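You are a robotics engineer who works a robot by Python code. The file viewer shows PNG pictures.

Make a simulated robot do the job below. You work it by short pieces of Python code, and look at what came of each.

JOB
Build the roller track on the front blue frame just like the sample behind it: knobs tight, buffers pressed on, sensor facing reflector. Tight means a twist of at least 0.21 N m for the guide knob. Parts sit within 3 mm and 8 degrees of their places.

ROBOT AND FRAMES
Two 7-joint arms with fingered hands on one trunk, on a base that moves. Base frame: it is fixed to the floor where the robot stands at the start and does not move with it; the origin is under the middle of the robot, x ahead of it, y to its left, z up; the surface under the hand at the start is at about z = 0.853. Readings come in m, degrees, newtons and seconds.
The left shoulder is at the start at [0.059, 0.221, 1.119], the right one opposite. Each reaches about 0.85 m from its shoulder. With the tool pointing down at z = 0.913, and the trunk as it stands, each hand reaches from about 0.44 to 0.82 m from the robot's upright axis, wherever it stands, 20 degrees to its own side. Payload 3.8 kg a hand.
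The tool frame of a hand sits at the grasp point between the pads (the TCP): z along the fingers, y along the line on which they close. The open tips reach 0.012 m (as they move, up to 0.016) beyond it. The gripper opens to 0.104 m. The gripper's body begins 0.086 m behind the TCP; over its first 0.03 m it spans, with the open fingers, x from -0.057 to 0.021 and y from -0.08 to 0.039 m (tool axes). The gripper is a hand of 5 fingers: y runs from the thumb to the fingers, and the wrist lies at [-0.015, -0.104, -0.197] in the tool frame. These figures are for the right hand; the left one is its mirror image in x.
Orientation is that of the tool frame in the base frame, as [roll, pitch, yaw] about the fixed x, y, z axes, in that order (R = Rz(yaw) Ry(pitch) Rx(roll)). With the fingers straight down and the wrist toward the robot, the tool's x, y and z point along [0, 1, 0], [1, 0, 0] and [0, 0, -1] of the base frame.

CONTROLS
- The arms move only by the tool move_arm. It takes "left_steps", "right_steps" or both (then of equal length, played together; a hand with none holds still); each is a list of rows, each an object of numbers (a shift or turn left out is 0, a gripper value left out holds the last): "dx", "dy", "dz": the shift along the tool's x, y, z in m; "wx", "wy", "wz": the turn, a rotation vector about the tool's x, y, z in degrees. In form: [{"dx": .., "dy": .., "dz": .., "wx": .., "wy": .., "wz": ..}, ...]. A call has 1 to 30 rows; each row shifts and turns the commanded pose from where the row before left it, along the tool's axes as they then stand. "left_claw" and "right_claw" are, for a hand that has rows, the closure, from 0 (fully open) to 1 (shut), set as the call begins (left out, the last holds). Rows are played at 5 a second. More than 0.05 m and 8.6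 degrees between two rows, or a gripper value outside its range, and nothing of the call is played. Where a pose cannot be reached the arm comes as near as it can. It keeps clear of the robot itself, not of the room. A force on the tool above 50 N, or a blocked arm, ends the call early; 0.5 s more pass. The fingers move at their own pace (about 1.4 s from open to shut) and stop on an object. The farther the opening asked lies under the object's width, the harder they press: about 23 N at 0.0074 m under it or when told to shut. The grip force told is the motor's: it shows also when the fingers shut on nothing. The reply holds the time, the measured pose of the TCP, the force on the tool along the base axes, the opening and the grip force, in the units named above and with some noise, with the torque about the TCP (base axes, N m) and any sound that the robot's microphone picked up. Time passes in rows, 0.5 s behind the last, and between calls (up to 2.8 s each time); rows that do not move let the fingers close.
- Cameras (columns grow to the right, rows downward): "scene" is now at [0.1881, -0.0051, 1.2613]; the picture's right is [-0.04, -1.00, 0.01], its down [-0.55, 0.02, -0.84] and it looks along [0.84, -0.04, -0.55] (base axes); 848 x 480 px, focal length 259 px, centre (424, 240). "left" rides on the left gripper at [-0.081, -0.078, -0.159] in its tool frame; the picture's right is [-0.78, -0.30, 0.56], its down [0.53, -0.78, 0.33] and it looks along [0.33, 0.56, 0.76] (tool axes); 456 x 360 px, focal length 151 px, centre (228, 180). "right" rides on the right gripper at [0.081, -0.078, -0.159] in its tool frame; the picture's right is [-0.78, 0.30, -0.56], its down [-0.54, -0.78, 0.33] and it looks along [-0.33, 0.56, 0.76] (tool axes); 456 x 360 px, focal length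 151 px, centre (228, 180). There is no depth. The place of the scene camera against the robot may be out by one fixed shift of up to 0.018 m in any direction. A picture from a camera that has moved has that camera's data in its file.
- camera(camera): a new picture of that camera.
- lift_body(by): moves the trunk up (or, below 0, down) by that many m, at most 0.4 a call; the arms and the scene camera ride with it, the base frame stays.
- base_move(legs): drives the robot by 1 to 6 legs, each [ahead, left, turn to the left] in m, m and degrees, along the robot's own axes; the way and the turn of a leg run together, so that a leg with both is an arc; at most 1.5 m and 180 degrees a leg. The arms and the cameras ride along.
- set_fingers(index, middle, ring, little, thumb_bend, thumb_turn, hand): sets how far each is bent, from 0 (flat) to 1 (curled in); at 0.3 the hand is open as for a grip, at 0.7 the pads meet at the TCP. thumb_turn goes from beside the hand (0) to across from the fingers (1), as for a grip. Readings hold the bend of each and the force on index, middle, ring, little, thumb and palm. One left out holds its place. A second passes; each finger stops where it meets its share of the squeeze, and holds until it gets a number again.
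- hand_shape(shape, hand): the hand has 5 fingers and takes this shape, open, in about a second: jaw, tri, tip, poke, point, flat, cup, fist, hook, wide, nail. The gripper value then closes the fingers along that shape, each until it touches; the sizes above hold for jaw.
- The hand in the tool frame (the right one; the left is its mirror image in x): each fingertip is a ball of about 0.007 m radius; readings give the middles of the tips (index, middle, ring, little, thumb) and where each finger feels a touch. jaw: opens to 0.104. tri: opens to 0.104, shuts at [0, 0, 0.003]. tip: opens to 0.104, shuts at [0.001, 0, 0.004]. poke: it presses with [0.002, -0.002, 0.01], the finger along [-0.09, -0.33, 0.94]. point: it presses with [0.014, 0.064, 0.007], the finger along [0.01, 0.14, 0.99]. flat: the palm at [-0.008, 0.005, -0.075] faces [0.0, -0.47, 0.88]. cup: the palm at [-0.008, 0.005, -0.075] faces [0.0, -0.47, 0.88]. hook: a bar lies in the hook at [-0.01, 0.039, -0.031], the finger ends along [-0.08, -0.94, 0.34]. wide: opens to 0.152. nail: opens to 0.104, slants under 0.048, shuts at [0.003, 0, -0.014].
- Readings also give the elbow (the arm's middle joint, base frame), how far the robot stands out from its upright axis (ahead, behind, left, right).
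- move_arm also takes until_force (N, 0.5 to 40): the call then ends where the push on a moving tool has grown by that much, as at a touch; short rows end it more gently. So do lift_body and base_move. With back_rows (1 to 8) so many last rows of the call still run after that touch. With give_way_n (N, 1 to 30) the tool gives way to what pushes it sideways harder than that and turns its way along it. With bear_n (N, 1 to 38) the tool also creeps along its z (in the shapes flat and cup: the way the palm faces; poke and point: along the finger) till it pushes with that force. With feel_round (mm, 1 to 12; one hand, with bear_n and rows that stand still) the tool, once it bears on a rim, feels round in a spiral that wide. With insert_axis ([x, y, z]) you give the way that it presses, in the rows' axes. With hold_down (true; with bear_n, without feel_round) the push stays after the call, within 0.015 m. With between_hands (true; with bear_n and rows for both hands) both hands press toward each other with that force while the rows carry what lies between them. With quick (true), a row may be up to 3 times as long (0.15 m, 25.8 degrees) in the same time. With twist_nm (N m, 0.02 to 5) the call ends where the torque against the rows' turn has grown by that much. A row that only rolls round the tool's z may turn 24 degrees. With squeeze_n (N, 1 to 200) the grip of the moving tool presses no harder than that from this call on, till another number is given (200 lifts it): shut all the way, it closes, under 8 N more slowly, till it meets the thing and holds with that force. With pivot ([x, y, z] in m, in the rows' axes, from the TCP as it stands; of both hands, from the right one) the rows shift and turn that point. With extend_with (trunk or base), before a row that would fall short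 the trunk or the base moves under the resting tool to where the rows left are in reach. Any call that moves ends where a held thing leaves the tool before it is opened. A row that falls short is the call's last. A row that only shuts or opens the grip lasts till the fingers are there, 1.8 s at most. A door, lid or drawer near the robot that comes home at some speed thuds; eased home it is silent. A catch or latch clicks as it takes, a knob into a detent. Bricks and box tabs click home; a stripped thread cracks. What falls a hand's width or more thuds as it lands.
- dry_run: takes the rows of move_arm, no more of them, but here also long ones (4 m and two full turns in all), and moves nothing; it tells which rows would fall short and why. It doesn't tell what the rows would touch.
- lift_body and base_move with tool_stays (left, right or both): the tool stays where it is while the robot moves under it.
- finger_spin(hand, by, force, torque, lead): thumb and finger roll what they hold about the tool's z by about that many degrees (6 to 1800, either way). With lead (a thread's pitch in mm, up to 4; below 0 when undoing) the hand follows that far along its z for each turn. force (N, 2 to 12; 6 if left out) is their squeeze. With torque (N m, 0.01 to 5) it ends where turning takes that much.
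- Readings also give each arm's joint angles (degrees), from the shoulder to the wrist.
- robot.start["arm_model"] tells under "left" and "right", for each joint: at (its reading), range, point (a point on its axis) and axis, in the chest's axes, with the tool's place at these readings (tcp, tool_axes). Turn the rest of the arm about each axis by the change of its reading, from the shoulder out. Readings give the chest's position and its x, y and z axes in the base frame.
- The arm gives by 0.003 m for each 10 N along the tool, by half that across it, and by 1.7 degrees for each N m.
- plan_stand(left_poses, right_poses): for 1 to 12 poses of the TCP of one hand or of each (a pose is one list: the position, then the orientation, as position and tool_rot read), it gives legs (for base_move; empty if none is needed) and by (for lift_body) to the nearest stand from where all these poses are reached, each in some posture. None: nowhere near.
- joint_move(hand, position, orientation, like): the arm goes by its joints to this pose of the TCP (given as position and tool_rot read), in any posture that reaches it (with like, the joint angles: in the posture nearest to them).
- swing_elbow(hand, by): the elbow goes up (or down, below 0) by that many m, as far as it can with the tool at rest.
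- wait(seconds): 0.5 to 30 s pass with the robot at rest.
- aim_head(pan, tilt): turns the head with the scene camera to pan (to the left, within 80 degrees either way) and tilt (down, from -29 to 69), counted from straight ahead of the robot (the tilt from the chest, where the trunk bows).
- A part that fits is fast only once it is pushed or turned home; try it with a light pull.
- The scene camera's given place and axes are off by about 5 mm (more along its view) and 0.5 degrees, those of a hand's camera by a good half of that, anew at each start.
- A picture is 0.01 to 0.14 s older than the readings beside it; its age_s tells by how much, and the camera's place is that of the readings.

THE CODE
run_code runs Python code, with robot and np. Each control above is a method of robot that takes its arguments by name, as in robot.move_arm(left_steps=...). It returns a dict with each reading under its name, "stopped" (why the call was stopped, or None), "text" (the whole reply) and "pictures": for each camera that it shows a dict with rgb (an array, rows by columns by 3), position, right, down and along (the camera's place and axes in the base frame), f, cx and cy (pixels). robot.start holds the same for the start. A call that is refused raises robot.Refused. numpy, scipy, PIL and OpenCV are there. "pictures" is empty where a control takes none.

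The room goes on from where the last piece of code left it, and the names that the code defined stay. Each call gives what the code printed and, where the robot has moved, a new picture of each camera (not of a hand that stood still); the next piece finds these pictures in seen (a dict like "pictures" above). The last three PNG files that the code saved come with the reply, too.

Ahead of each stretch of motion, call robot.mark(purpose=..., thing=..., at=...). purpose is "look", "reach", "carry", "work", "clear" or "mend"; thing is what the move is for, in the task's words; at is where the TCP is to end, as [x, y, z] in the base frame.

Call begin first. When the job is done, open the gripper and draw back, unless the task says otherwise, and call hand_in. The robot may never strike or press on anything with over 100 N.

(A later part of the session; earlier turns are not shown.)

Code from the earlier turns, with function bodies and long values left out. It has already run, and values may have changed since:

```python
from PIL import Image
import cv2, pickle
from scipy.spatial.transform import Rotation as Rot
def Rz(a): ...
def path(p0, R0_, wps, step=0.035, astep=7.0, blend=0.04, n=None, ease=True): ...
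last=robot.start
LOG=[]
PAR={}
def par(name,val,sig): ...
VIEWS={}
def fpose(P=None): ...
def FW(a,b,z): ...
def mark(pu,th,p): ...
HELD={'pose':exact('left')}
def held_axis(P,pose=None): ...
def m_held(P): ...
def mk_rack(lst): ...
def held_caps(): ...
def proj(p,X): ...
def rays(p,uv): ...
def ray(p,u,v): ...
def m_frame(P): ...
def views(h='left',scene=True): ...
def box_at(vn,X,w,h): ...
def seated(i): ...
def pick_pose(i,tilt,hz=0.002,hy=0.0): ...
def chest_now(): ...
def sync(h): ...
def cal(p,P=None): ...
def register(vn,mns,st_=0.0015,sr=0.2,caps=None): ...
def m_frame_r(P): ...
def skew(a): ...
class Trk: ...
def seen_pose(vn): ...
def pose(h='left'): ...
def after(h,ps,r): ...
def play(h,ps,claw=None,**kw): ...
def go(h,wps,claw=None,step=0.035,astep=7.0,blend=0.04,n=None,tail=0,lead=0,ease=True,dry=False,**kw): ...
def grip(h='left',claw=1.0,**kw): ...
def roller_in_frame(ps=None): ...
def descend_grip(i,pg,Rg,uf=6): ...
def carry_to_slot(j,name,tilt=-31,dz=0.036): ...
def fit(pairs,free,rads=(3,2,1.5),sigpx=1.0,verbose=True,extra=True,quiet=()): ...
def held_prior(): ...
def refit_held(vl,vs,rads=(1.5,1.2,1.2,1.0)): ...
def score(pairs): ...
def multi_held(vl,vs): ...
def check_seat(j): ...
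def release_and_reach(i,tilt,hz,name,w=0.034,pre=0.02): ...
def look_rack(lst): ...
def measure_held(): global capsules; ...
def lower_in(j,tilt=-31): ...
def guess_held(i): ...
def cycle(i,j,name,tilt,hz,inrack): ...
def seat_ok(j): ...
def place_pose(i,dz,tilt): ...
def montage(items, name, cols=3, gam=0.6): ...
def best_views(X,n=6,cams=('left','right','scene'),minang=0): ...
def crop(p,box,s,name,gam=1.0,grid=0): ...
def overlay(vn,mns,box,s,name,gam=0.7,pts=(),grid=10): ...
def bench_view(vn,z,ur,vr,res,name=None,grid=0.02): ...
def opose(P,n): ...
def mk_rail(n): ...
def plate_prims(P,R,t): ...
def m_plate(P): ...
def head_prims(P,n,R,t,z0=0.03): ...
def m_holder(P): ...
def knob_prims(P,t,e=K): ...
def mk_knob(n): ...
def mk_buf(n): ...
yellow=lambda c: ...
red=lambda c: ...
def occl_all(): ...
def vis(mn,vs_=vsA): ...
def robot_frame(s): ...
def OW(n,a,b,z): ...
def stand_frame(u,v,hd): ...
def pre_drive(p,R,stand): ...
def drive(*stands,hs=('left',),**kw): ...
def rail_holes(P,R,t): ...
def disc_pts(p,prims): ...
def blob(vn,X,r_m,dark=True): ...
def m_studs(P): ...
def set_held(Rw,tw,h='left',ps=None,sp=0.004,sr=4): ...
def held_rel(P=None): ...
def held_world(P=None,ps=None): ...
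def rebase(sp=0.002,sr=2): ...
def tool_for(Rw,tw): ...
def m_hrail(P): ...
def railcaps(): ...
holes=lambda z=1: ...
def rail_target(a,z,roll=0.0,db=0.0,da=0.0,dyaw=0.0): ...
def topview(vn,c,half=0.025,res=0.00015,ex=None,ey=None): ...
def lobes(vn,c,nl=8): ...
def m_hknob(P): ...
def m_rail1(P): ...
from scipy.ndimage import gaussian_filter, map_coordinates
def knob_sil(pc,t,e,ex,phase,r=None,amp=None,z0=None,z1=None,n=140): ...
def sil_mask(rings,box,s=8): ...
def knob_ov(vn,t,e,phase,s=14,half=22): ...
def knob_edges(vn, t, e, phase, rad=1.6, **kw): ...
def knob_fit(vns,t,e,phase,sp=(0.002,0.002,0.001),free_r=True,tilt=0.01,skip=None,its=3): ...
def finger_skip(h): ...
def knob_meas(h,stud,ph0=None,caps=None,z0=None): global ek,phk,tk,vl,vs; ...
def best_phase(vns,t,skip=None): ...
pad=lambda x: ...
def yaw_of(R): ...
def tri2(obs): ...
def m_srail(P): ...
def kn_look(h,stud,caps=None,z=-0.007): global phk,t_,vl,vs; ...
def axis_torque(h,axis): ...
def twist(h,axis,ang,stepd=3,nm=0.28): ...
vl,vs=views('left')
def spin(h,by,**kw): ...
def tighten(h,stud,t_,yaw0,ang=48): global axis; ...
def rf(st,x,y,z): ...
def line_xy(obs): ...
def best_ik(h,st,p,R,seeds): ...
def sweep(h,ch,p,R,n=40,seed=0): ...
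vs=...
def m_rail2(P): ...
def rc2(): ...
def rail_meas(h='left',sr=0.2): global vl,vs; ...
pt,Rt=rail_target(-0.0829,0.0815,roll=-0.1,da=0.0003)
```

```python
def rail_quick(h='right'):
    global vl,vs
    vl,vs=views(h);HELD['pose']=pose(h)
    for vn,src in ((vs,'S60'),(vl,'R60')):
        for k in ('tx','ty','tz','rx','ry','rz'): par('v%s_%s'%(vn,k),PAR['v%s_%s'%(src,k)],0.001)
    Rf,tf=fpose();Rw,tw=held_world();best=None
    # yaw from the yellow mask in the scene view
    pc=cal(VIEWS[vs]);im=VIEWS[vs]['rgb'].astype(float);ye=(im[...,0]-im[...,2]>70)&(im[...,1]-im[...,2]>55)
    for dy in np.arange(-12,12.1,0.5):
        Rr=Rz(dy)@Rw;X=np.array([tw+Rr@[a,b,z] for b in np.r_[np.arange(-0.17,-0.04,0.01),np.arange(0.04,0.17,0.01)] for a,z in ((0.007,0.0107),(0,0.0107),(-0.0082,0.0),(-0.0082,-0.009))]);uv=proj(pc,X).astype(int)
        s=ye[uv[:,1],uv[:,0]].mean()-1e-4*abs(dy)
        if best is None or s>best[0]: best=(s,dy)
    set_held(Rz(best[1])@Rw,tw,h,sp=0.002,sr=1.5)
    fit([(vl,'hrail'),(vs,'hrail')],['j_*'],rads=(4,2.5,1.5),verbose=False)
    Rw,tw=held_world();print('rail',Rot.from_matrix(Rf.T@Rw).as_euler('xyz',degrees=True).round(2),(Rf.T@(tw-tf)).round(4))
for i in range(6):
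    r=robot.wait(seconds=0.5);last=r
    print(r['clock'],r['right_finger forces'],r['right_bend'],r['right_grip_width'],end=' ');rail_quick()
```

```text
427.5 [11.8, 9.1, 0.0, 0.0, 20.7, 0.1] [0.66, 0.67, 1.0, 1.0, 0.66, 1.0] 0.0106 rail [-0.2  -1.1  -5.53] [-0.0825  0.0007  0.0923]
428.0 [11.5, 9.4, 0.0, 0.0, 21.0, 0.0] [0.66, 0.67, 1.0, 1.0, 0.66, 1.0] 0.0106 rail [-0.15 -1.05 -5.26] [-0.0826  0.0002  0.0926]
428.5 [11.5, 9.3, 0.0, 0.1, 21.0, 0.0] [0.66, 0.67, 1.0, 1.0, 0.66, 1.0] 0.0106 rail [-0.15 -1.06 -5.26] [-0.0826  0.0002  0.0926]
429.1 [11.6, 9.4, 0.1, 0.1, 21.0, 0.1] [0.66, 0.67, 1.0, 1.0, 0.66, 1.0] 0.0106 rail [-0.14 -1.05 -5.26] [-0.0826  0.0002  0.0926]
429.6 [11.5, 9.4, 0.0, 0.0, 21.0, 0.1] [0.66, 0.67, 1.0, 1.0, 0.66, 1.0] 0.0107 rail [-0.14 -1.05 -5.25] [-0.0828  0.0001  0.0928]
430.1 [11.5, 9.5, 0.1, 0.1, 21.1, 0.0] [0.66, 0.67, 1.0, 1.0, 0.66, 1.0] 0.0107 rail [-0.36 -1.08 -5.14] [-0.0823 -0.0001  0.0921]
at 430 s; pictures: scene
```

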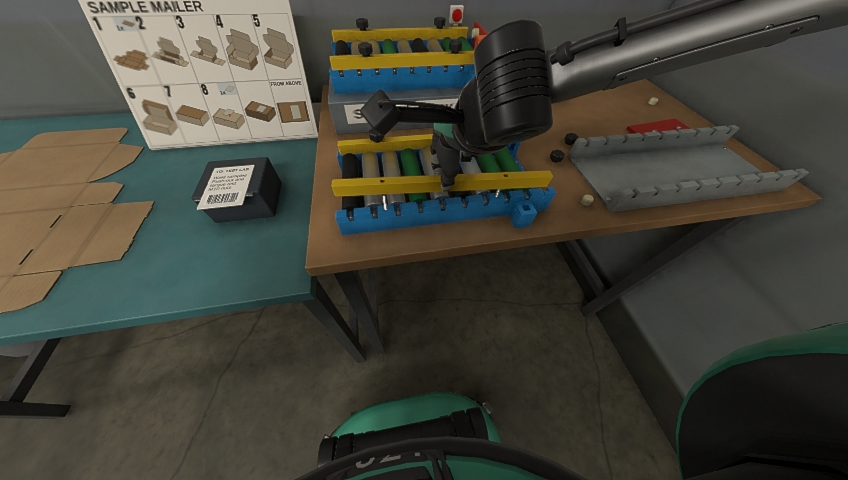

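```python
rail_meas('right',0.3)
pt,Rt=rail_target(-0.0829,0.0812,roll=-0.3,da=0.0003)
go('right',[(pt,Rt)],n=5,tail=1)
rail_quick();rail_meas('right',0.3)
overlay(vs,['hrail','studs'],np.array([305,140,565,230]),7,'a.png',pts=holes())
```

```text
R67/frameR n427 0.16;
vR67_tx -0.0007(0.0008), vR67_rx -0.0044(0.1414), vR67_ty 0.0001(0.0007), vR67_ry -0.3108(0.1876), vR67_tz 0.0015(0.0005), vR67_rz 0.0435(0.0642)
S67/frameR n504 0.17;
vS67_tx -0.0002(0.0009), vS67_rx 0.0080(0.0989), vS67_ty 0.0004(0.0010), vS67_ry 0.0294(0.1281), vS67_tz -0.0001(0.0008), vS67_rz 0.0940(0.0826)
R67/hrail n232 0.12; S67/hrail n339 0.18;
j_tx 0.0007(0.0004), j_rx -0.0789(0.4501), j_ty -0.0008(0.0003), j_ry 0.0107(0.2008), j_tz 0.0062(0.0003), j_rz -0.0130(0.1569)
rail in frame [-0.35 -1.16 -5.12] [-0.0823  0.0001  0.0922]
hole bottoms [array([-0.091 , -0.0996,  0.0821]), array([-0.0731,  0.0996,  0.0809])]
R67 hole blob - model (mm) [-0.7  0.4  0. ]
R67 hole blob - model (mm) [-0.4 -0.4 -0. ]
S67 hole blob - model (mm) [0.1 0.7 0. ]
S67 hole blob - model (mm) [-0.6 -0.4 -0. ]
t 431.6 stopped: None
right uvz [0.4557 0.21   0.9516] rpy [176.5, -0.1, 100.1] F [0.6, 1.1, -1.4] Tq [0.0, -0.03, -0.09] w 0.0112 g 22.9 ff [12.8, 8.5, 0.0, 0.0, 20.7, 0.1]
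   q [-39.4, 131.6, 54.2, 133.3, 63.8, -63.2, 89.0] elbow [ 0.225 -0.1    1.245]
   extra {'right_touch': [[0.0081, 0.0091, 0.0041], [-0.0095, 0.0083, 0.0033], None, None, [0.0002, -0.007, 0.003]], "right joints allow a turn about the tool's z of": [50.0, -150.0]}
   trk [0.4547 0.2089 0.9514] innov [ 1.   0.1 -0.3] [ 0.34 -0.23 -0.2 ]
rail [-0.7  -0.55 -4.55] [-0.0802  0.0004  0.091 ]
R69/frameR n450 0.18;
vR69_tx -0.0005(0.0008), vR69_rx 0.1859(0.1434), vR69_ty 0.0017(0.0007), vR69_ry -0.2234(0.1879), vR69_tz 0.0009(0.0005), vR69_rz 0.0147(0.0652)
S69/frameR n518 0.18;
vS69_tx -0.0002(0.0009), vS69_rx 0.0137(0.0979), vS69_ty 0.0004(0.0010), vS69_ry 0.0295(0.1276), vS69_tz -0.0001(0.0008), vS69_rz 0.0965(0.0822)
R69/hrail n232 0.15; S69/hrail n342 0.19;
j_tx 0.0011(0.0005), j_rx -0.1326(0.4643), j_ty 0.0008(0.0003), j_ry -0.1915(0.2178), j_tz 0.0066(0.0004), j_rz 0.1623(0.1730)
rail in frame [-0.87 -0.7  -4.72] [-0.0807  0.0005  0.0915]
hole bottoms [array([-0.0889, -0.0993,  0.0823]), array([-0.0724,  0.1   ,  0.0793])]
R69 hole blob - model (mm) [-0.2  1.   0. ]
R69 hole blob - model (mm) [-0.3 -0.5 -0. ]
S69 hole blob - model (mm) [-0.1  1.7 -0. ]
S69 hole blob - model (mm) [-0.3 -0.1  0. ]
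at 432 s; pictures: scene, right, a.png
```

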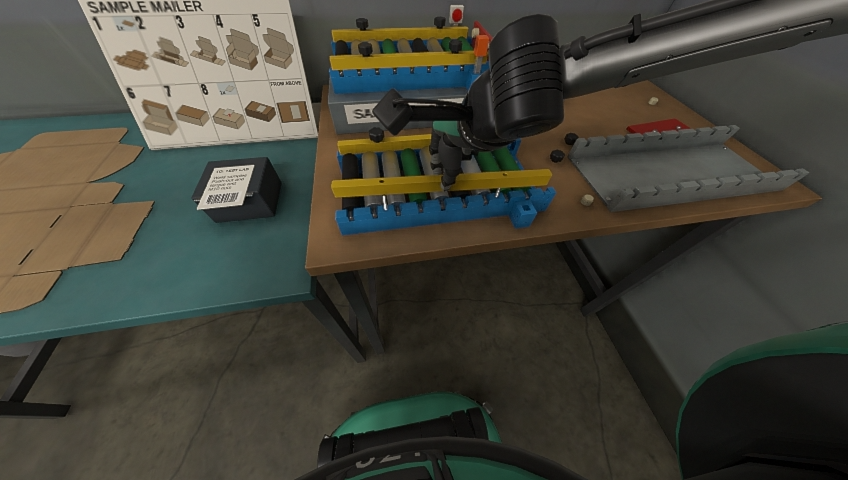

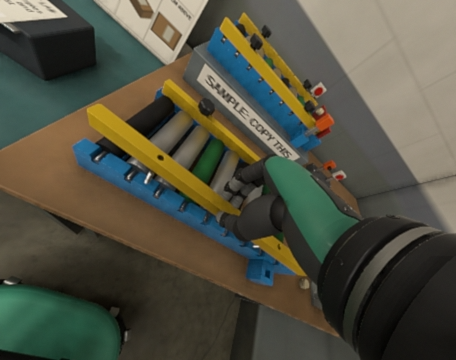

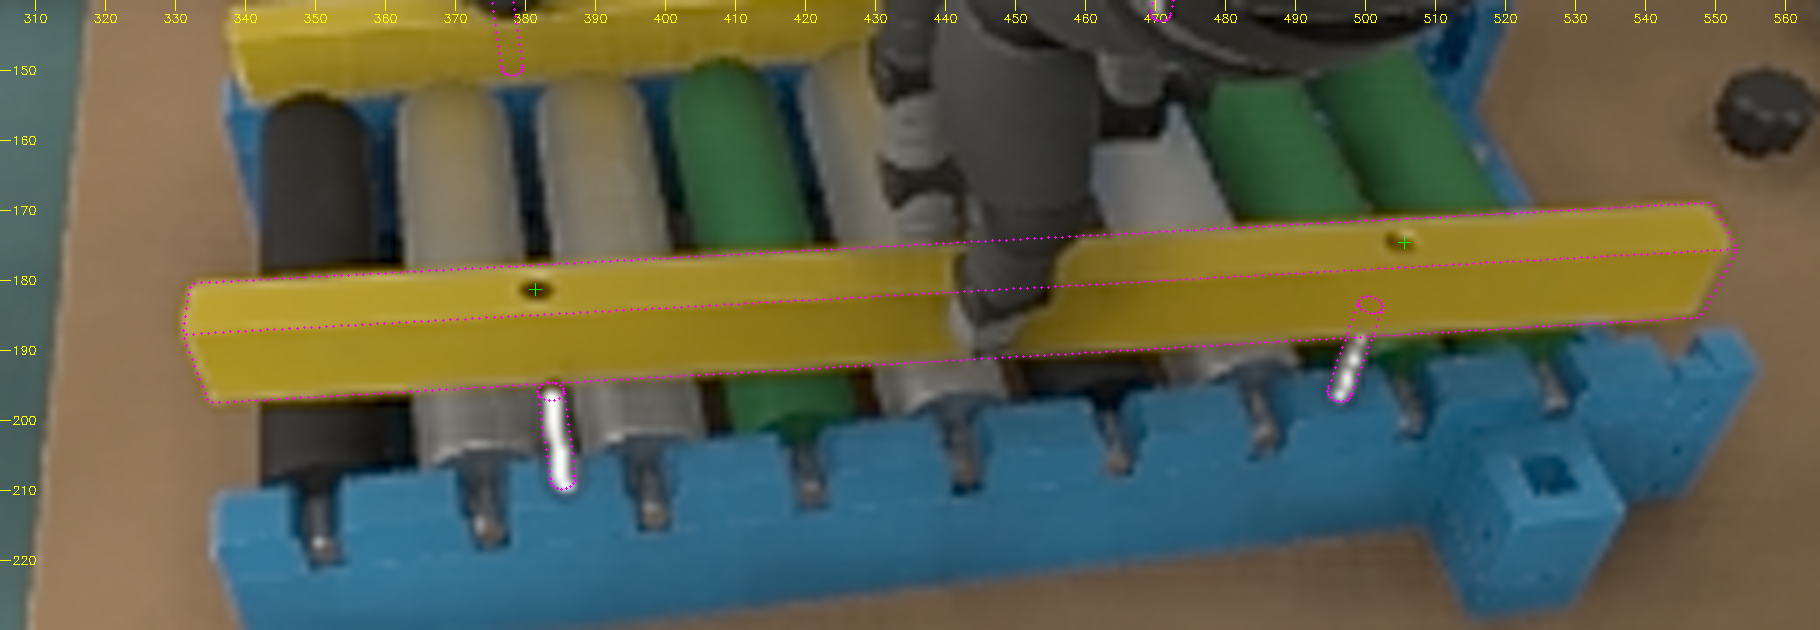

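```python
sL=FW(-0.0829,0.1,0.079);ims=[]
for vn in ('R59','R67','R69','S59','S67','S69'):
    pc=cal(VIEWS[vn]);c=proj(pc,sL)[0];box=np.array([c[0]-16,c[1]-16,c[0]+16,c[1]+16]).astype(int)
    a=crop(pc,box,16,None,0.8)
    for z in (0.079,0.082):
        x,y=(proj(pc,FW(-0.0829,0.1,z))[0]-box[:2])*16;cv2.drawMarker(a,(int(x),int(y)),(255,0,0),cv2.MARKER_CROSS,10,1)
    cv2.putText(a,vn,(5,20),0,0.6,(255,255,255),1);ims.append(a)
Image.fromarray(np.vstack([np.hstack(ims[:3]),np.hstack(ims[3:])])).save('a.png')
for f,l in LOG[-14:]: print(f,l.get('clock'),l.get('right_finger forces'),l.get('right_bend'),l.get('right_fingertips',[0])[:2],l.get('right_fingertips',[0])[-1])
```

```text
base_move 400.0 [0.0, 0.0, 0.0, 0.0, 0.0, 0.0] [0.3, 0.3, 0.3, 0.3, 0.3, 0.97] [[0.0054, 0.0587, 0.0031], [-0.0114, 0.0585, 0.0044]] [0.0007, -0.0579, 0.0015]
aim_head 401.6 [0.0, 0.0, 0.0, 0.1, 0.0, 0.0] [0.3, 0.3, 0.3, 0.3, 0.3, 0.97] [[0.0054, 0.0587, 0.0031], [-0.0114, 0.0585, 0.0044]] [0.0007, -0.0579, 0.0015]
hand_shape 402.5 [0.0, 0.0, 0.0, 0.0, 0.0, 0.1] [0.31, 0.3, 0.92, 0.93, 0.3, 0.97] [[0.0082, 0.0579, 0.0027], [-0.0094, 0.0593, 0.0043]] [0.0007, -0.0579, 0.0015]
move_arm 407.4 [0.0, 0.0, 0.0, 0.0, 0.0, 0.0] [0.54, 0.54, 0.95, 0.96, 0.54, 1.0] [[0.0092, 0.0281, 0.0038], [-0.009, 0.0273, 0.0031]] [0.0007, -0.0288, 0.0022]
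base_move 409.9 [0.1, 0.0, 0.0, 0.1, 0.0, 0.0] [0.54, 0.54, 0.95, 0.96, 0.54, 1.0] [[0.0092, 0.0281, 0.0038], [-0.009, 0.0273, 0.0031]] [0.0007, -0.0288, 0.0022]
move_arm 411.7 [0.0, 0.0, 0.0, 0.0, 0.1, 0.0] [0.59, 0.59, 0.95, 0.96, 0.59, 1.0] [[0.0089, 0.0222, 0.004], [-0.0096, 0.0215, 0.0029]] [-0.0002, -0.0226, 0.0025]
move_arm 413.4 [0.0, 0.0, 0.0, 0.0, 0.0, 0.0] [0.59, 0.59, 0.95, 0.96, 0.59, 1.0] [[0.0089, 0.0222, 0.004], [-0.0096, 0.0215, 0.0029]] [-0.0002, -0.0226, 0.0025]
move_arm 415.1 [11.9, 9.9, 0.0, 0.0, 22.0, 0.0] [0.65, 0.66, 0.99, 1.0, 0.66, 1.0] [[0.0094, 0.0135, 0.0043], [-0.009, 0.0147, 0.0029]] [-0.0005, -0.0115, 0.0025]
move_arm 419.7 [10.6, 9.8, 0.0, 0.1, 20.8, 0.1] [0.65, 0.66, 1.0, 1.0, 0.66, 1.0] [[0.0074, 0.0129, 0.0035], [-0.0095, 0.0135, 0.0033]] [-0.0005, -0.0115, 0.0025]
base_move 423.4 [9.4, 11.0, 0.1, 0.1, 20.4, 0.0] [0.67, 0.66, 1.0, 1.0, 0.66, 1.0] [[0.0078, 0.012, 0.0042], [-0.0095, 0.0135, 0.0033]] [-0.0022, -0.0122, 0.0041]
aim_head 424.7 [10.5, 10.8, 0.0, 0.1, 21.5, 0.0] [0.67, 0.66, 1.0, 1.0, 0.66, 1.0] [[0.0099, 0.0116, 0.0032], [-0.0095, 0.0135, 0.0033]] [-0.0011, -0.0122, 0.003]
move_arm 426.1 [10.8, 9.7, 0.1, 0.0, 20.4, 0.1] [0.66, 0.66, 1.0, 1.0, 0.66, 1.0] [[0.0099, 0.0116, 0.0032], [-0.0095, 0.0135, 0.0033]] [0.0003, -0.0123, 0.0025]
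move_arm 427.0 [11.8, 9.0, 0.1, 0.0, 20.8, 0.1] [0.66, 0.67, 1.0, 1.0, 0.66, 1.0] [[0.009, 0.0131, 0.0029], [-0.0097, 0.0117, 0.0027]] [0.001, -0.0126, 0.0037]
move_arm 431.6 [12.8, 8.5, 0.0, 0.0, 20.7, 0.1] [0.65, 0.67, 1.0, 1.0, 0.66, 1.0] [[0.0088, 0.0131, 0.0043], [-0.0097, 0.0117, 0.0027]] [0.0008, -0.012, 0.0032]
at 432 s; pictures: a.png
```

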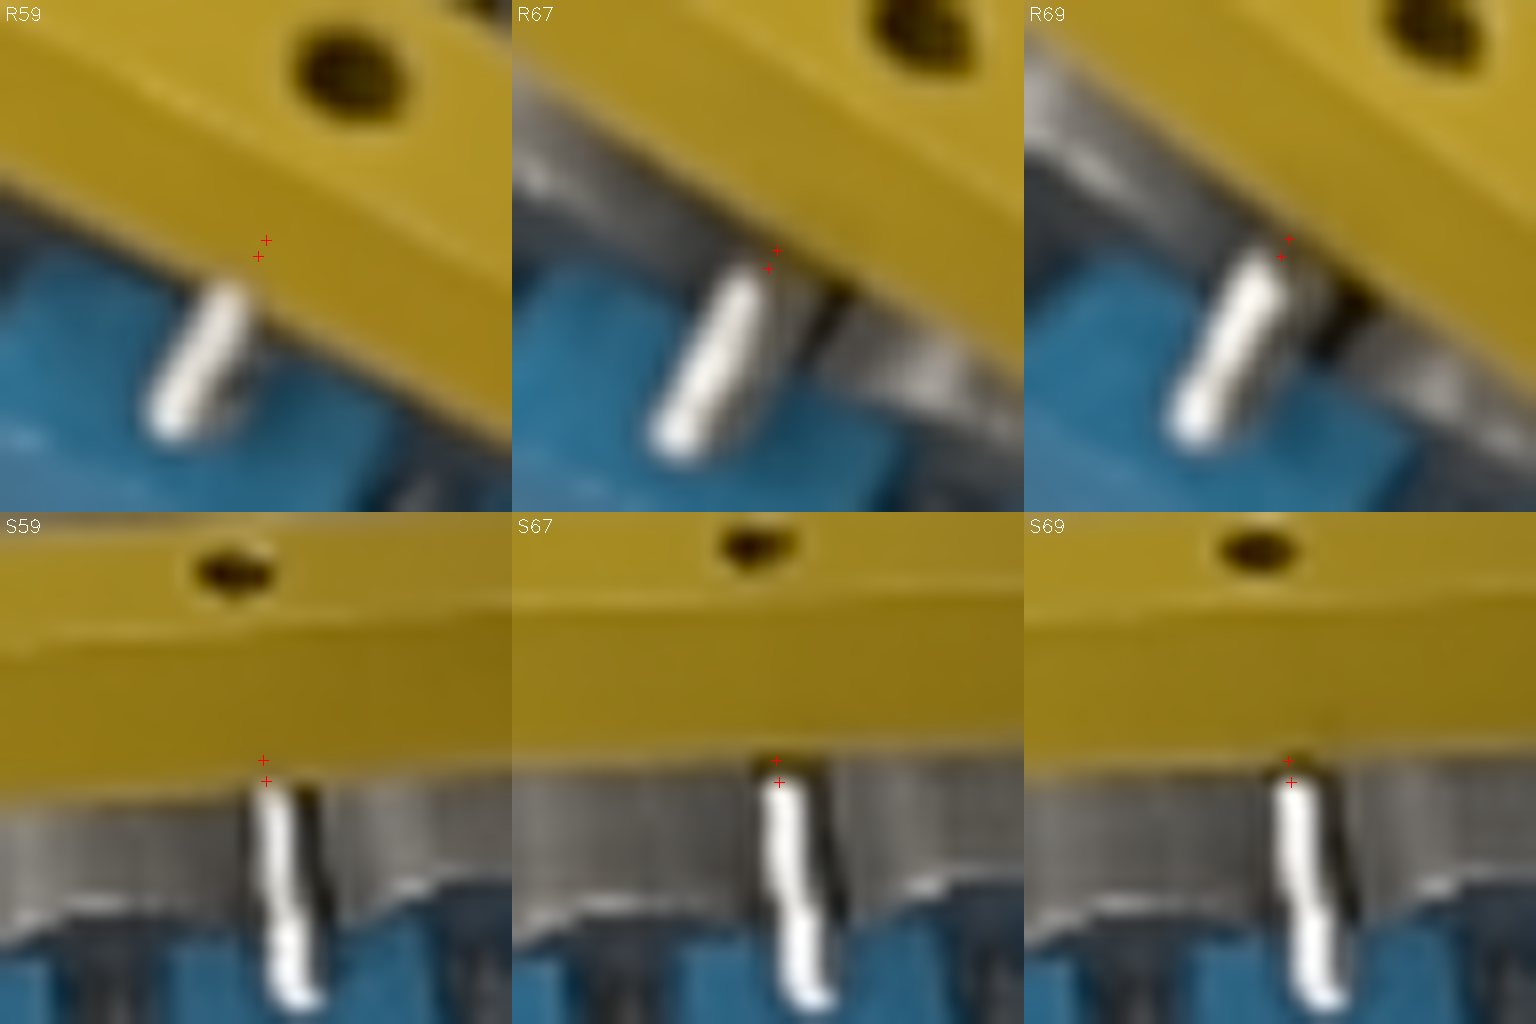

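```python
p,R=pose('right')
mark('mend','guide rail',p+[0,0,0.003])
go('right',[(p+[0,0,0.003],R)],n=3,tail=1)
rail_quick();rail_meas('right',0.3)
overlay(vs,['hrail','studs'],np.array([305,140,565,230]),7,'a.png',pts=holes())
```

```text
t 432.6 stopped: None
right uvz [0.455  0.21   0.9558] rpy [176.5, -0.1, 100.2] F [0.0, -0.1, -1.9] Tq [0.01, 0.03, 0.02] w 0.0111 g 23.2 ff [9.9, 11.2, 0.0, 0.0, 21.0, 0.0]
   q [-38.8, 131.3, 54.4, 133.4, 64.6, -63.4, 88.5] elbow [ 0.224 -0.101  1.243]
   extra {'right_touch': [[0.0077, 0.0084, 0.0028], [-0.0093, 0.0098, 0.0027], None, None, [-0.0023, -0.007, 0.0034]], "right joints allow a turn about the tool's z of": [50.0, -150.0]}
   trk [0.4548 0.2091 0.9546] innov [0.5 0.9 0.7] [ 0.31 -0.2  -0.07]
rail [ 2.17 -0.31  2.23] [-0.0802 -0.0015  0.0943]
R71/frameR n409 0.17;
vR71_tx -0.0012(0.0008), vR71_rx -0.0063(0.1668), vR71_ty 0.0004(0.0009), vR71_ry -0.2834(0.1848), vR71_tz 0.0004(0.0006), vR71_rz -0.1100(0.0712)
S71/frameR n549 0.19;
vS71_tx -0.0001(0.0009), vS71_rx 0.0056(0.0959), vS71_ty 0.0005(0.0010), vS71_ry 0.0282(0.1278), vS71_tz -0.0003(0.0008), vS71_rz 0.1022(0.0815)
R71/hrail n214 0.13; S71/hrail n333 0.20;
j_tx -0.0024(0.0003), j_rx -0.0181(0.4514), j_ty -0.0007(0.0003), j_ry 0.0323(0.1913), j_tz 0.0053(0.0004), j_rz -0.0446(0.1564)
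rail in frame [ 2.2  -0.33  2.28] [-0.082  -0.0028  0.0959]
hole bottoms [array([-0.078 , -0.1022,  0.0814]), array([-0.086 ,  0.0975,  0.089 ])]
R71 hole blob - model (mm) [ 0.   0.4 -0. ]
R71 hole blob - model (mm) [-0.5  1.7 -0. ]
S71 hole blob - model (mm) [-0.5  1.8 -0. ]
S71 hole blob - model (mm) [-0.3  2.1  0. ]
at 433 s; pictures: scene, right, a.png
```

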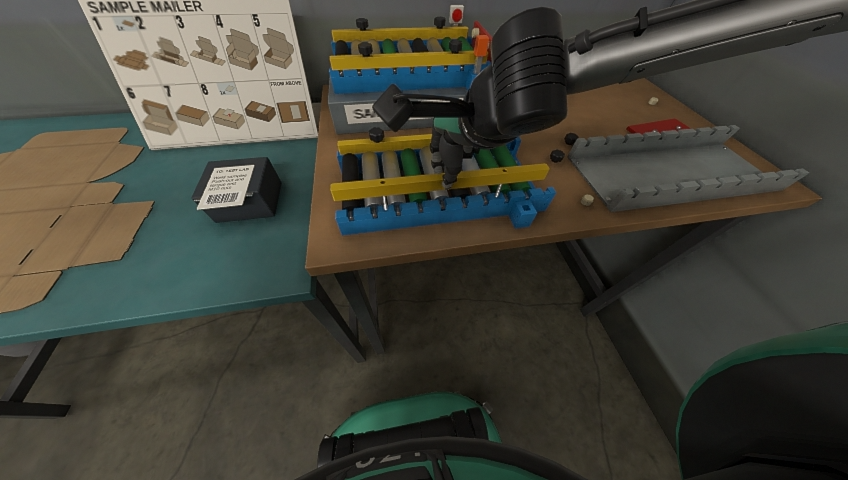

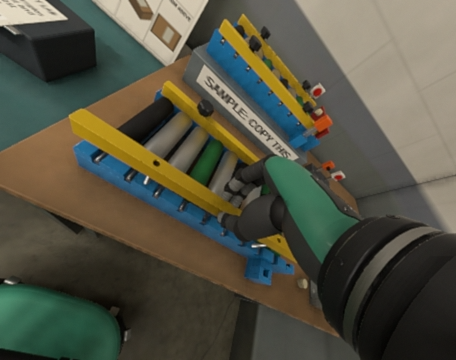

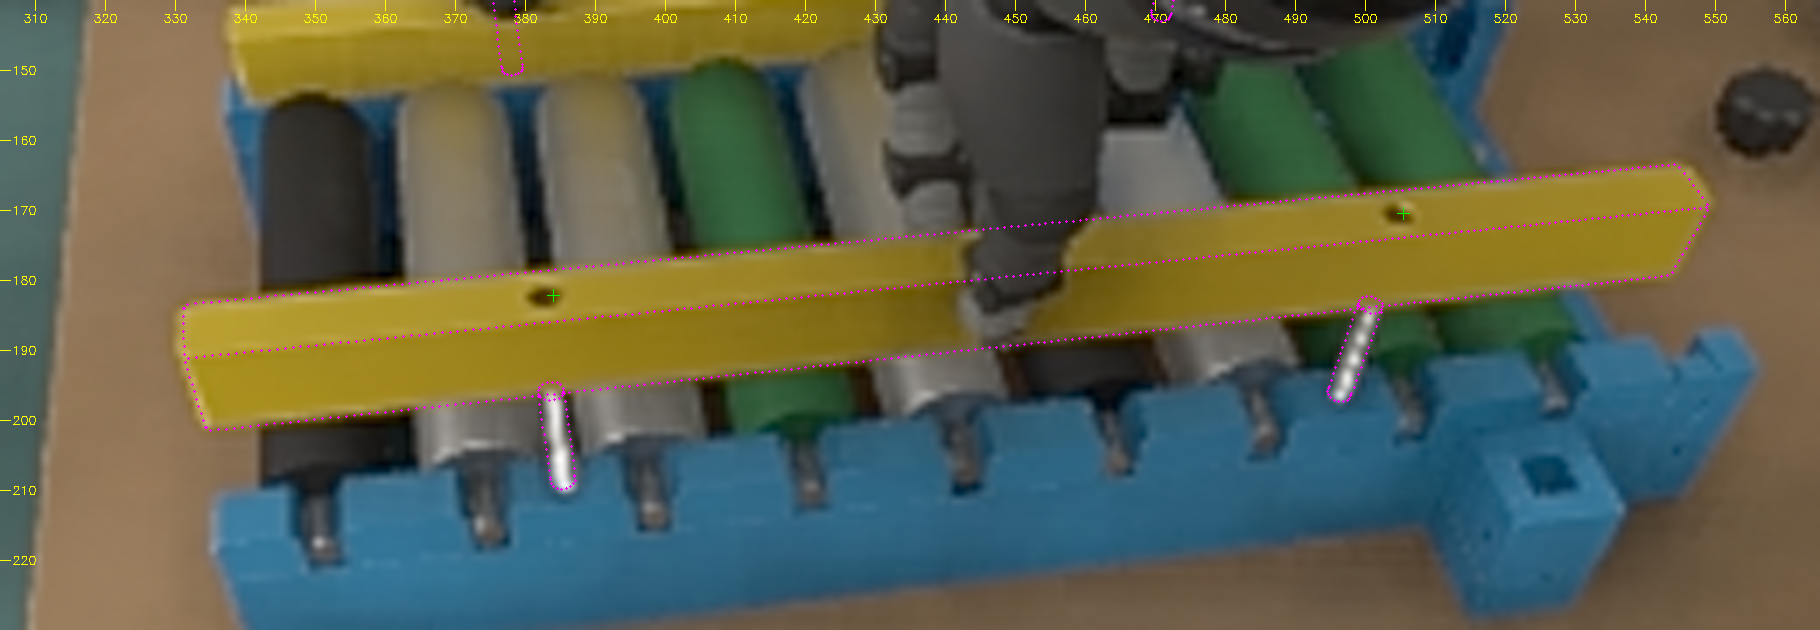

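```python
def hole_track(n=6):
    out=[]
    for i in range(n):
        pc=robot.camera(camera='right')['pictures']['right'];g=pc['rgb'].astype(float);s=g[...,0]+g[...,1]
        sub=gaussian_filter(s,1.0)[148:178,140:172];ye=gaussian_filter(s,4.0)[148:178,140:172]
        d=ye-sub;yy,xx=np.unravel_index(np.argmax(d*(ye>150)),d.shape);w=np.clip(d-0.5*d[yy,xx],0,None);Y,X=np.mgrid[:d.shape[0],:d.shape[1]];w*=((Y-yy)**2+(X-xx)**2<25)
        out.append((round(-pc.get('age_s',0),3),round(140.5+(w*X).sum()/w.sum(),1),round(148.5+(w*Y).sum()/w.sum(),1)))
    return sorted(out)
print(hole_track())
for i in range(6):
    r=robot.wait(seconds=0.5);last=r
    print(r['clock'],r['right_finger forces'][:2],hole_track(3))
```

```text
[(-0.073, np.float64(156.1), np.float64(163.4)), (-0.073, np.float64(156.1), np.float64(163.4)), (-0.073, np.float64(156.1), np.float64(163.4)), (-0.073, np.float64(156.2), np.float64(163.4)), (-0.073, np.float64(156.2), np.float64(163.4)), (-0.073, np.float64(156.2), np.float64(163.4))]
433.1 [9.0, 12.5] [(-0.084, np.float64(147.9), np.float64(176.8)), (-0.084, np.float64(148.0), np.float64(176.8)), (-0.084, np.float64(148.0), np.float64(176.8))]
433.6 [9.1, 11.6] [(-0.094, np.float64(148.9), np.float64(174.6)), (-0.094, np.float64(148.9), np.float64(174.6)), (-0.094, np.float64(148.9), np.float64(174.6))]
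434.1 [9.9, 10.5] [(-0.071, np.float64(149.3), np.float64(173.4)), (-0.071, np.float64(149.3), np.float64(173.4)), (-0.071, np.float64(149.3), np.float64(173.4))]
434.6 [11.1, 9.4] [(-0.082, np.float64(155.7), np.float64(162.5)), (-0.082, np.float64(155.7), np.float64(162.5)), (-0.082, np.float64(155.7), np.float64(162.5))]
435.1 [11.2, 9.5] [(-0.092, np.float64(155.7), np.float64(162.5)), (-0.092, np.float64(155.7), np.float64(162.5)), (-0.092, np.float64(155.7), np.float64(162.5))]
435.6 [11.2, 9.4] [(-0.07, np.float64(155.7), np.float64(162.5)), (-0.07, np.float64(155.7), np.float64(162.5)), (-0.07, np.float64(155.7), np.float64(162.5))]
at 436 s; pictures: scene
```

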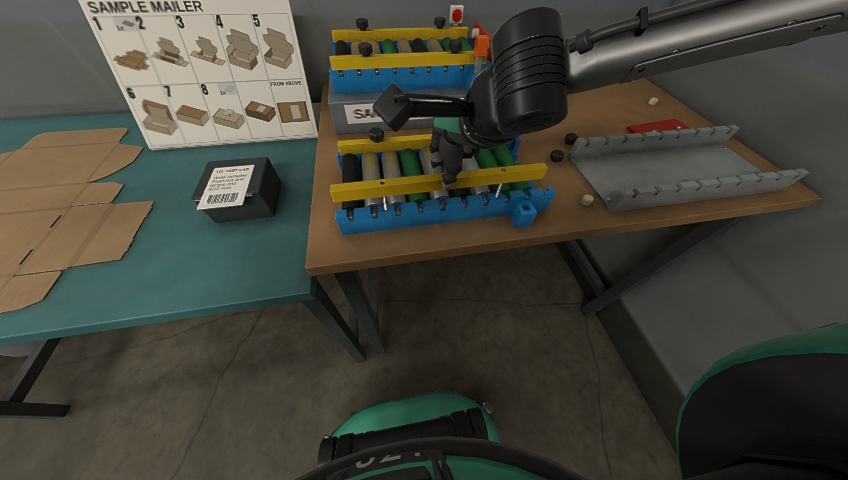

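```python
rail_quick();rail_meas('right',0.3);rail_meas('right',0.3)
overlay(vs,['hrail','studs'],np.array([305,140,565,230]),7,'a.png',pts=holes())
overlay(vl,['hrail','studs'],np.array([50,90,320,290]),6,'b.png',pts=holes())
print(last['right_force'],last['right_mean force'],last['right_ft_torque'],last['right_touch'])
```

```text
rail [0.93 0.37 1.55] [-0.0797  0.0001  0.0939]
R73/frameR n423 0.16;
vR73_tx -0.0014(0.0008), vR73_rx -0.0157(0.1619), vR73_ty 0.0005(0.0009), vR73_ry -0.2670(0.1839), vR73_tz 0.0006(0.0006), vR73_rz -0.0590(0.0692)
S73/frameR n546 0.17;
vS73_tx -0.0001(0.0009), vS73_rx -0.0065(0.0955), vS73_ty 0.0005(0.0010), vS73_ry 0.0296(0.1271), vS73_tz -0.0003(0.0008), vS73_rz 0.1011(0.0813)
R73/hrail n222 0.11; S73/hrail n325 0.19;
j_tx 0.0005(0.0003), j_rx -0.0997(0.4442), j_ty -0.0002(0.0003), j_ry 0.0273(0.1904), j_tz 0.0058(0.0004), j_rz -0.0769(0.1574)
rail in frame [0.95 0.27 1.63] [-0.0815  0.      0.0954]
hole bottoms [array([-0.0788, -0.0997,  0.0831]), array([-0.0844,  0.1001,  0.0864])]
R73 hole blob - model (mm) [-0.4  0.4 -0. ]
R73 hole blob - model (mm) [-0.3 -0.3  0. ]
S73 hole blob - model (mm) [0.  0.6 0. ]
S73 hole blob - model (mm) [-0.5 -0.2 -0. ]
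R74/frameR n380 0.16;
vR74_tx -0.0011(0.0008), vR74_rx -0.0119(0.1690), vR74_ty 0.0004(0.0009), vR74_ry -0.2117(0.1930), vR74_tz 0.0008(0.0006), vR74_rz -0.0655(0.0718)
S74/frameR n548 0.18;
vS74_tx -0.0002(0.0009), vS74_rx -0.0068(0.0959), vS74_ty 0.0005(0.0010), vS74_ry 0.0241(0.1277), vS74_tz -0.0003(0.0008), vS74_rz 0.0998(0.0816)
R74/hrail n220 0.09; S74/hrail n325 0.18;
j_tx 0.0005(0.0003), j_rx 0.0321(0.4477), j_ty -0.0001(0.0003), j_ry -0.0910(0.1883), j_tz 0.0058(0.0004), j_rz 0.0938(0.1563)
rail in frame [0.87 0.31 1.53] [-0.0815  0.0001  0.0954]
hole bottoms [array([-0.0789, -0.0997,  0.0833]), array([-0.0843,  0.1002,  0.0863])]
R74 hole blob - model (mm) [-0.3  0.4  0. ]
R74 hole blob - model (mm) [-0.2 -0.5  0. ]
S74 hole blob - model (mm) [-0.   0.6  0. ]
S74 hole blob - model (mm) [-0.5 -0.3 -0. ]
[0.5, -0.1, -1.7] [-0.14, 0.2, -1.34] [0.01, -0.01, 0.0] [[0.0082, 0.009, 0.0027], [-0.0093, 0.0092, 0.0026], None, None, [0.0002, -0.0071, 0.0026]]
at 436 s; pictures: a.png, b.png
```

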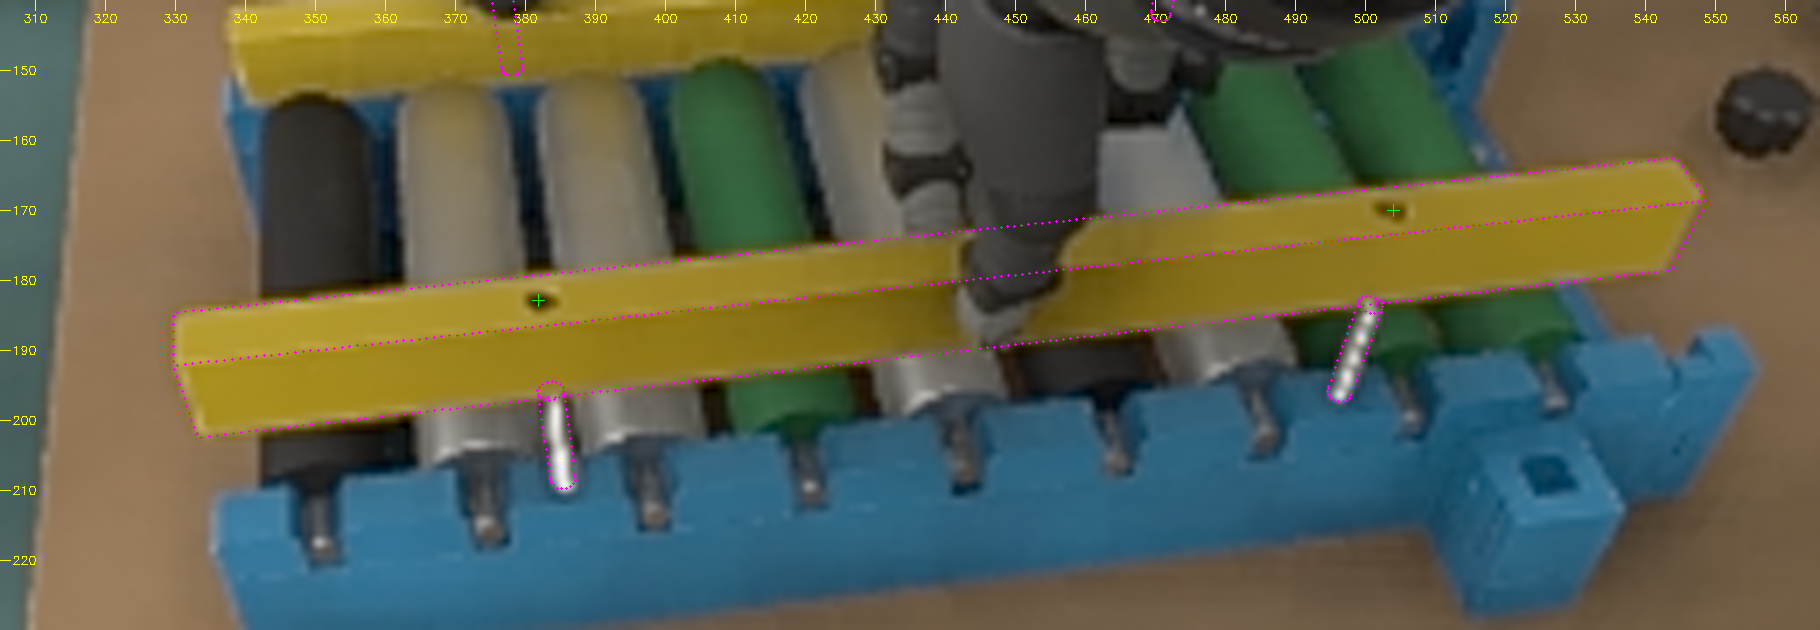

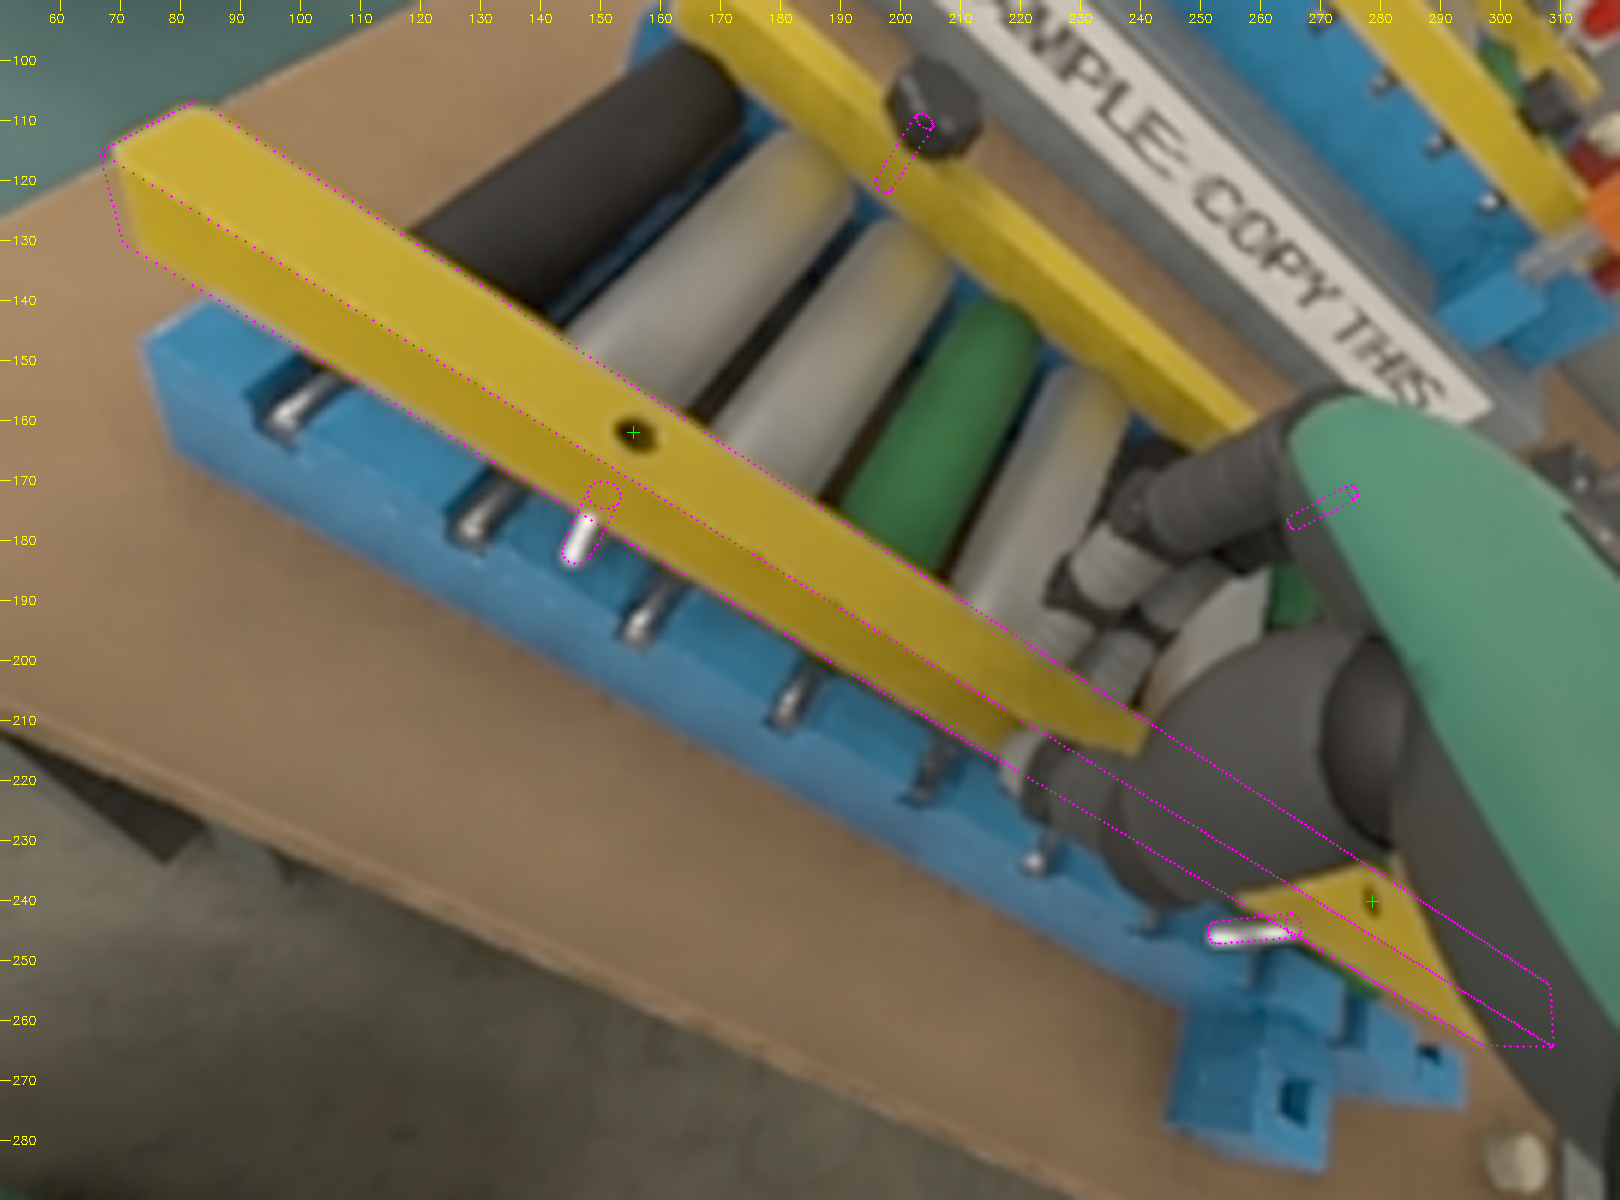

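```python
mark('carry','guide rail',rail_target(-0.0829,0.0489)[0])
p,R=pose('right')
pa,Ra=rail_target(-0.0829,0.0835,roll=0.0,da=0.0003)
pb,Rb_=rail_target(-0.0829,0.074,roll=0.0,da=0.0003)
ps=path(p,R,[(pa,Ra)],n=3)+path(pa,Ra,[(pb,Rb_)],n=5,ease=False)
r=play('right',ps,until_force=2.5)
rail_quick();rail_meas('right',0.3)
overlay(vs,['hrail','studs'],np.array([305,140,565,230]),7,'a.png',pts=holes())
```

```text
t 437.6 stopped: None
right uvz [0.4537 0.2085 0.9452] rpy [176.5, 1.3, 99.0] F [0.3, -0.2, -0.7] Tq [-0.04, 0.04, 0.02] w 0.0107 g 22.8 ff [10.7, 9.3, 0.0, 0.0, 20.6, 0.0]
   q [-39.7, 133.2, 53.7, 133.4, 62.9, -64.6, 91.2] elbow [ 0.229 -0.097  1.248]
   extra {'right_touch': [[0.008, 0.0092, 0.0024], [-0.0085, 0.0087, 0.0028], None, None, [-0.0001, -0.0066, 0.0023]], "right joints allow a turn about the tool's z of": [50.0, -160.0]}
   trk [0.4537 0.209  0.944 ] innov [ 0.1 -0.3  1.2] [-0.28  0.12  0.27]
rail [-0.2  0.9 -0.1] [-0.0814  0.0008  0.0841]
R76/frameR n309 0.13;
vR76_tx -0.0005(0.0009), vR76_rx 0.0444(0.1732), vR76_ty 0.0002(0.0010), vR76_ry -0.1454(0.2179), vR76_tz 0.0007(0.0007), vR76_rz 0.0427(0.0735)
S76/frameR n488 0.19;
vS76_tx -0.0002(0.0009), vS76_rx -0.0121(0.1002), vS76_ty 0.0004(0.0010), vS76_ry 0.0189(0.1282), vS76_tz -0.0005(0.0008), vS76_rz 0.1096(0.0835)
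R76/hrail n227 0.11; S76/hrail n310 0.19;
j_tx 0.0011(0.0004), j_rx 0.0414(0.4453), j_ty -0.0000(0.0003), j_ry -0.0491(0.2055), j_tz 0.0058(0.0004), j_rz -0.0271(0.1568)
rail in frame [-0.25  0.94 -0.08] [-0.0825  0.0005  0.0849]
hole bottoms [array([-0.0828, -0.0996,  0.0746]), array([-0.0825,  0.1004,  0.0738])]
R76 hole blob - model (mm) [-0.6 -0.2  0. ]
R76 hole blob - model (mm) [-0.2 -1.  -0. ]
S76 hole blob - model (mm) [-0.8 -0.5 -0. ]
S76 hole blob - model (mm) [-0.3 -1.  -0. ]
at 438 s; pictures: scene, right, a.png
```

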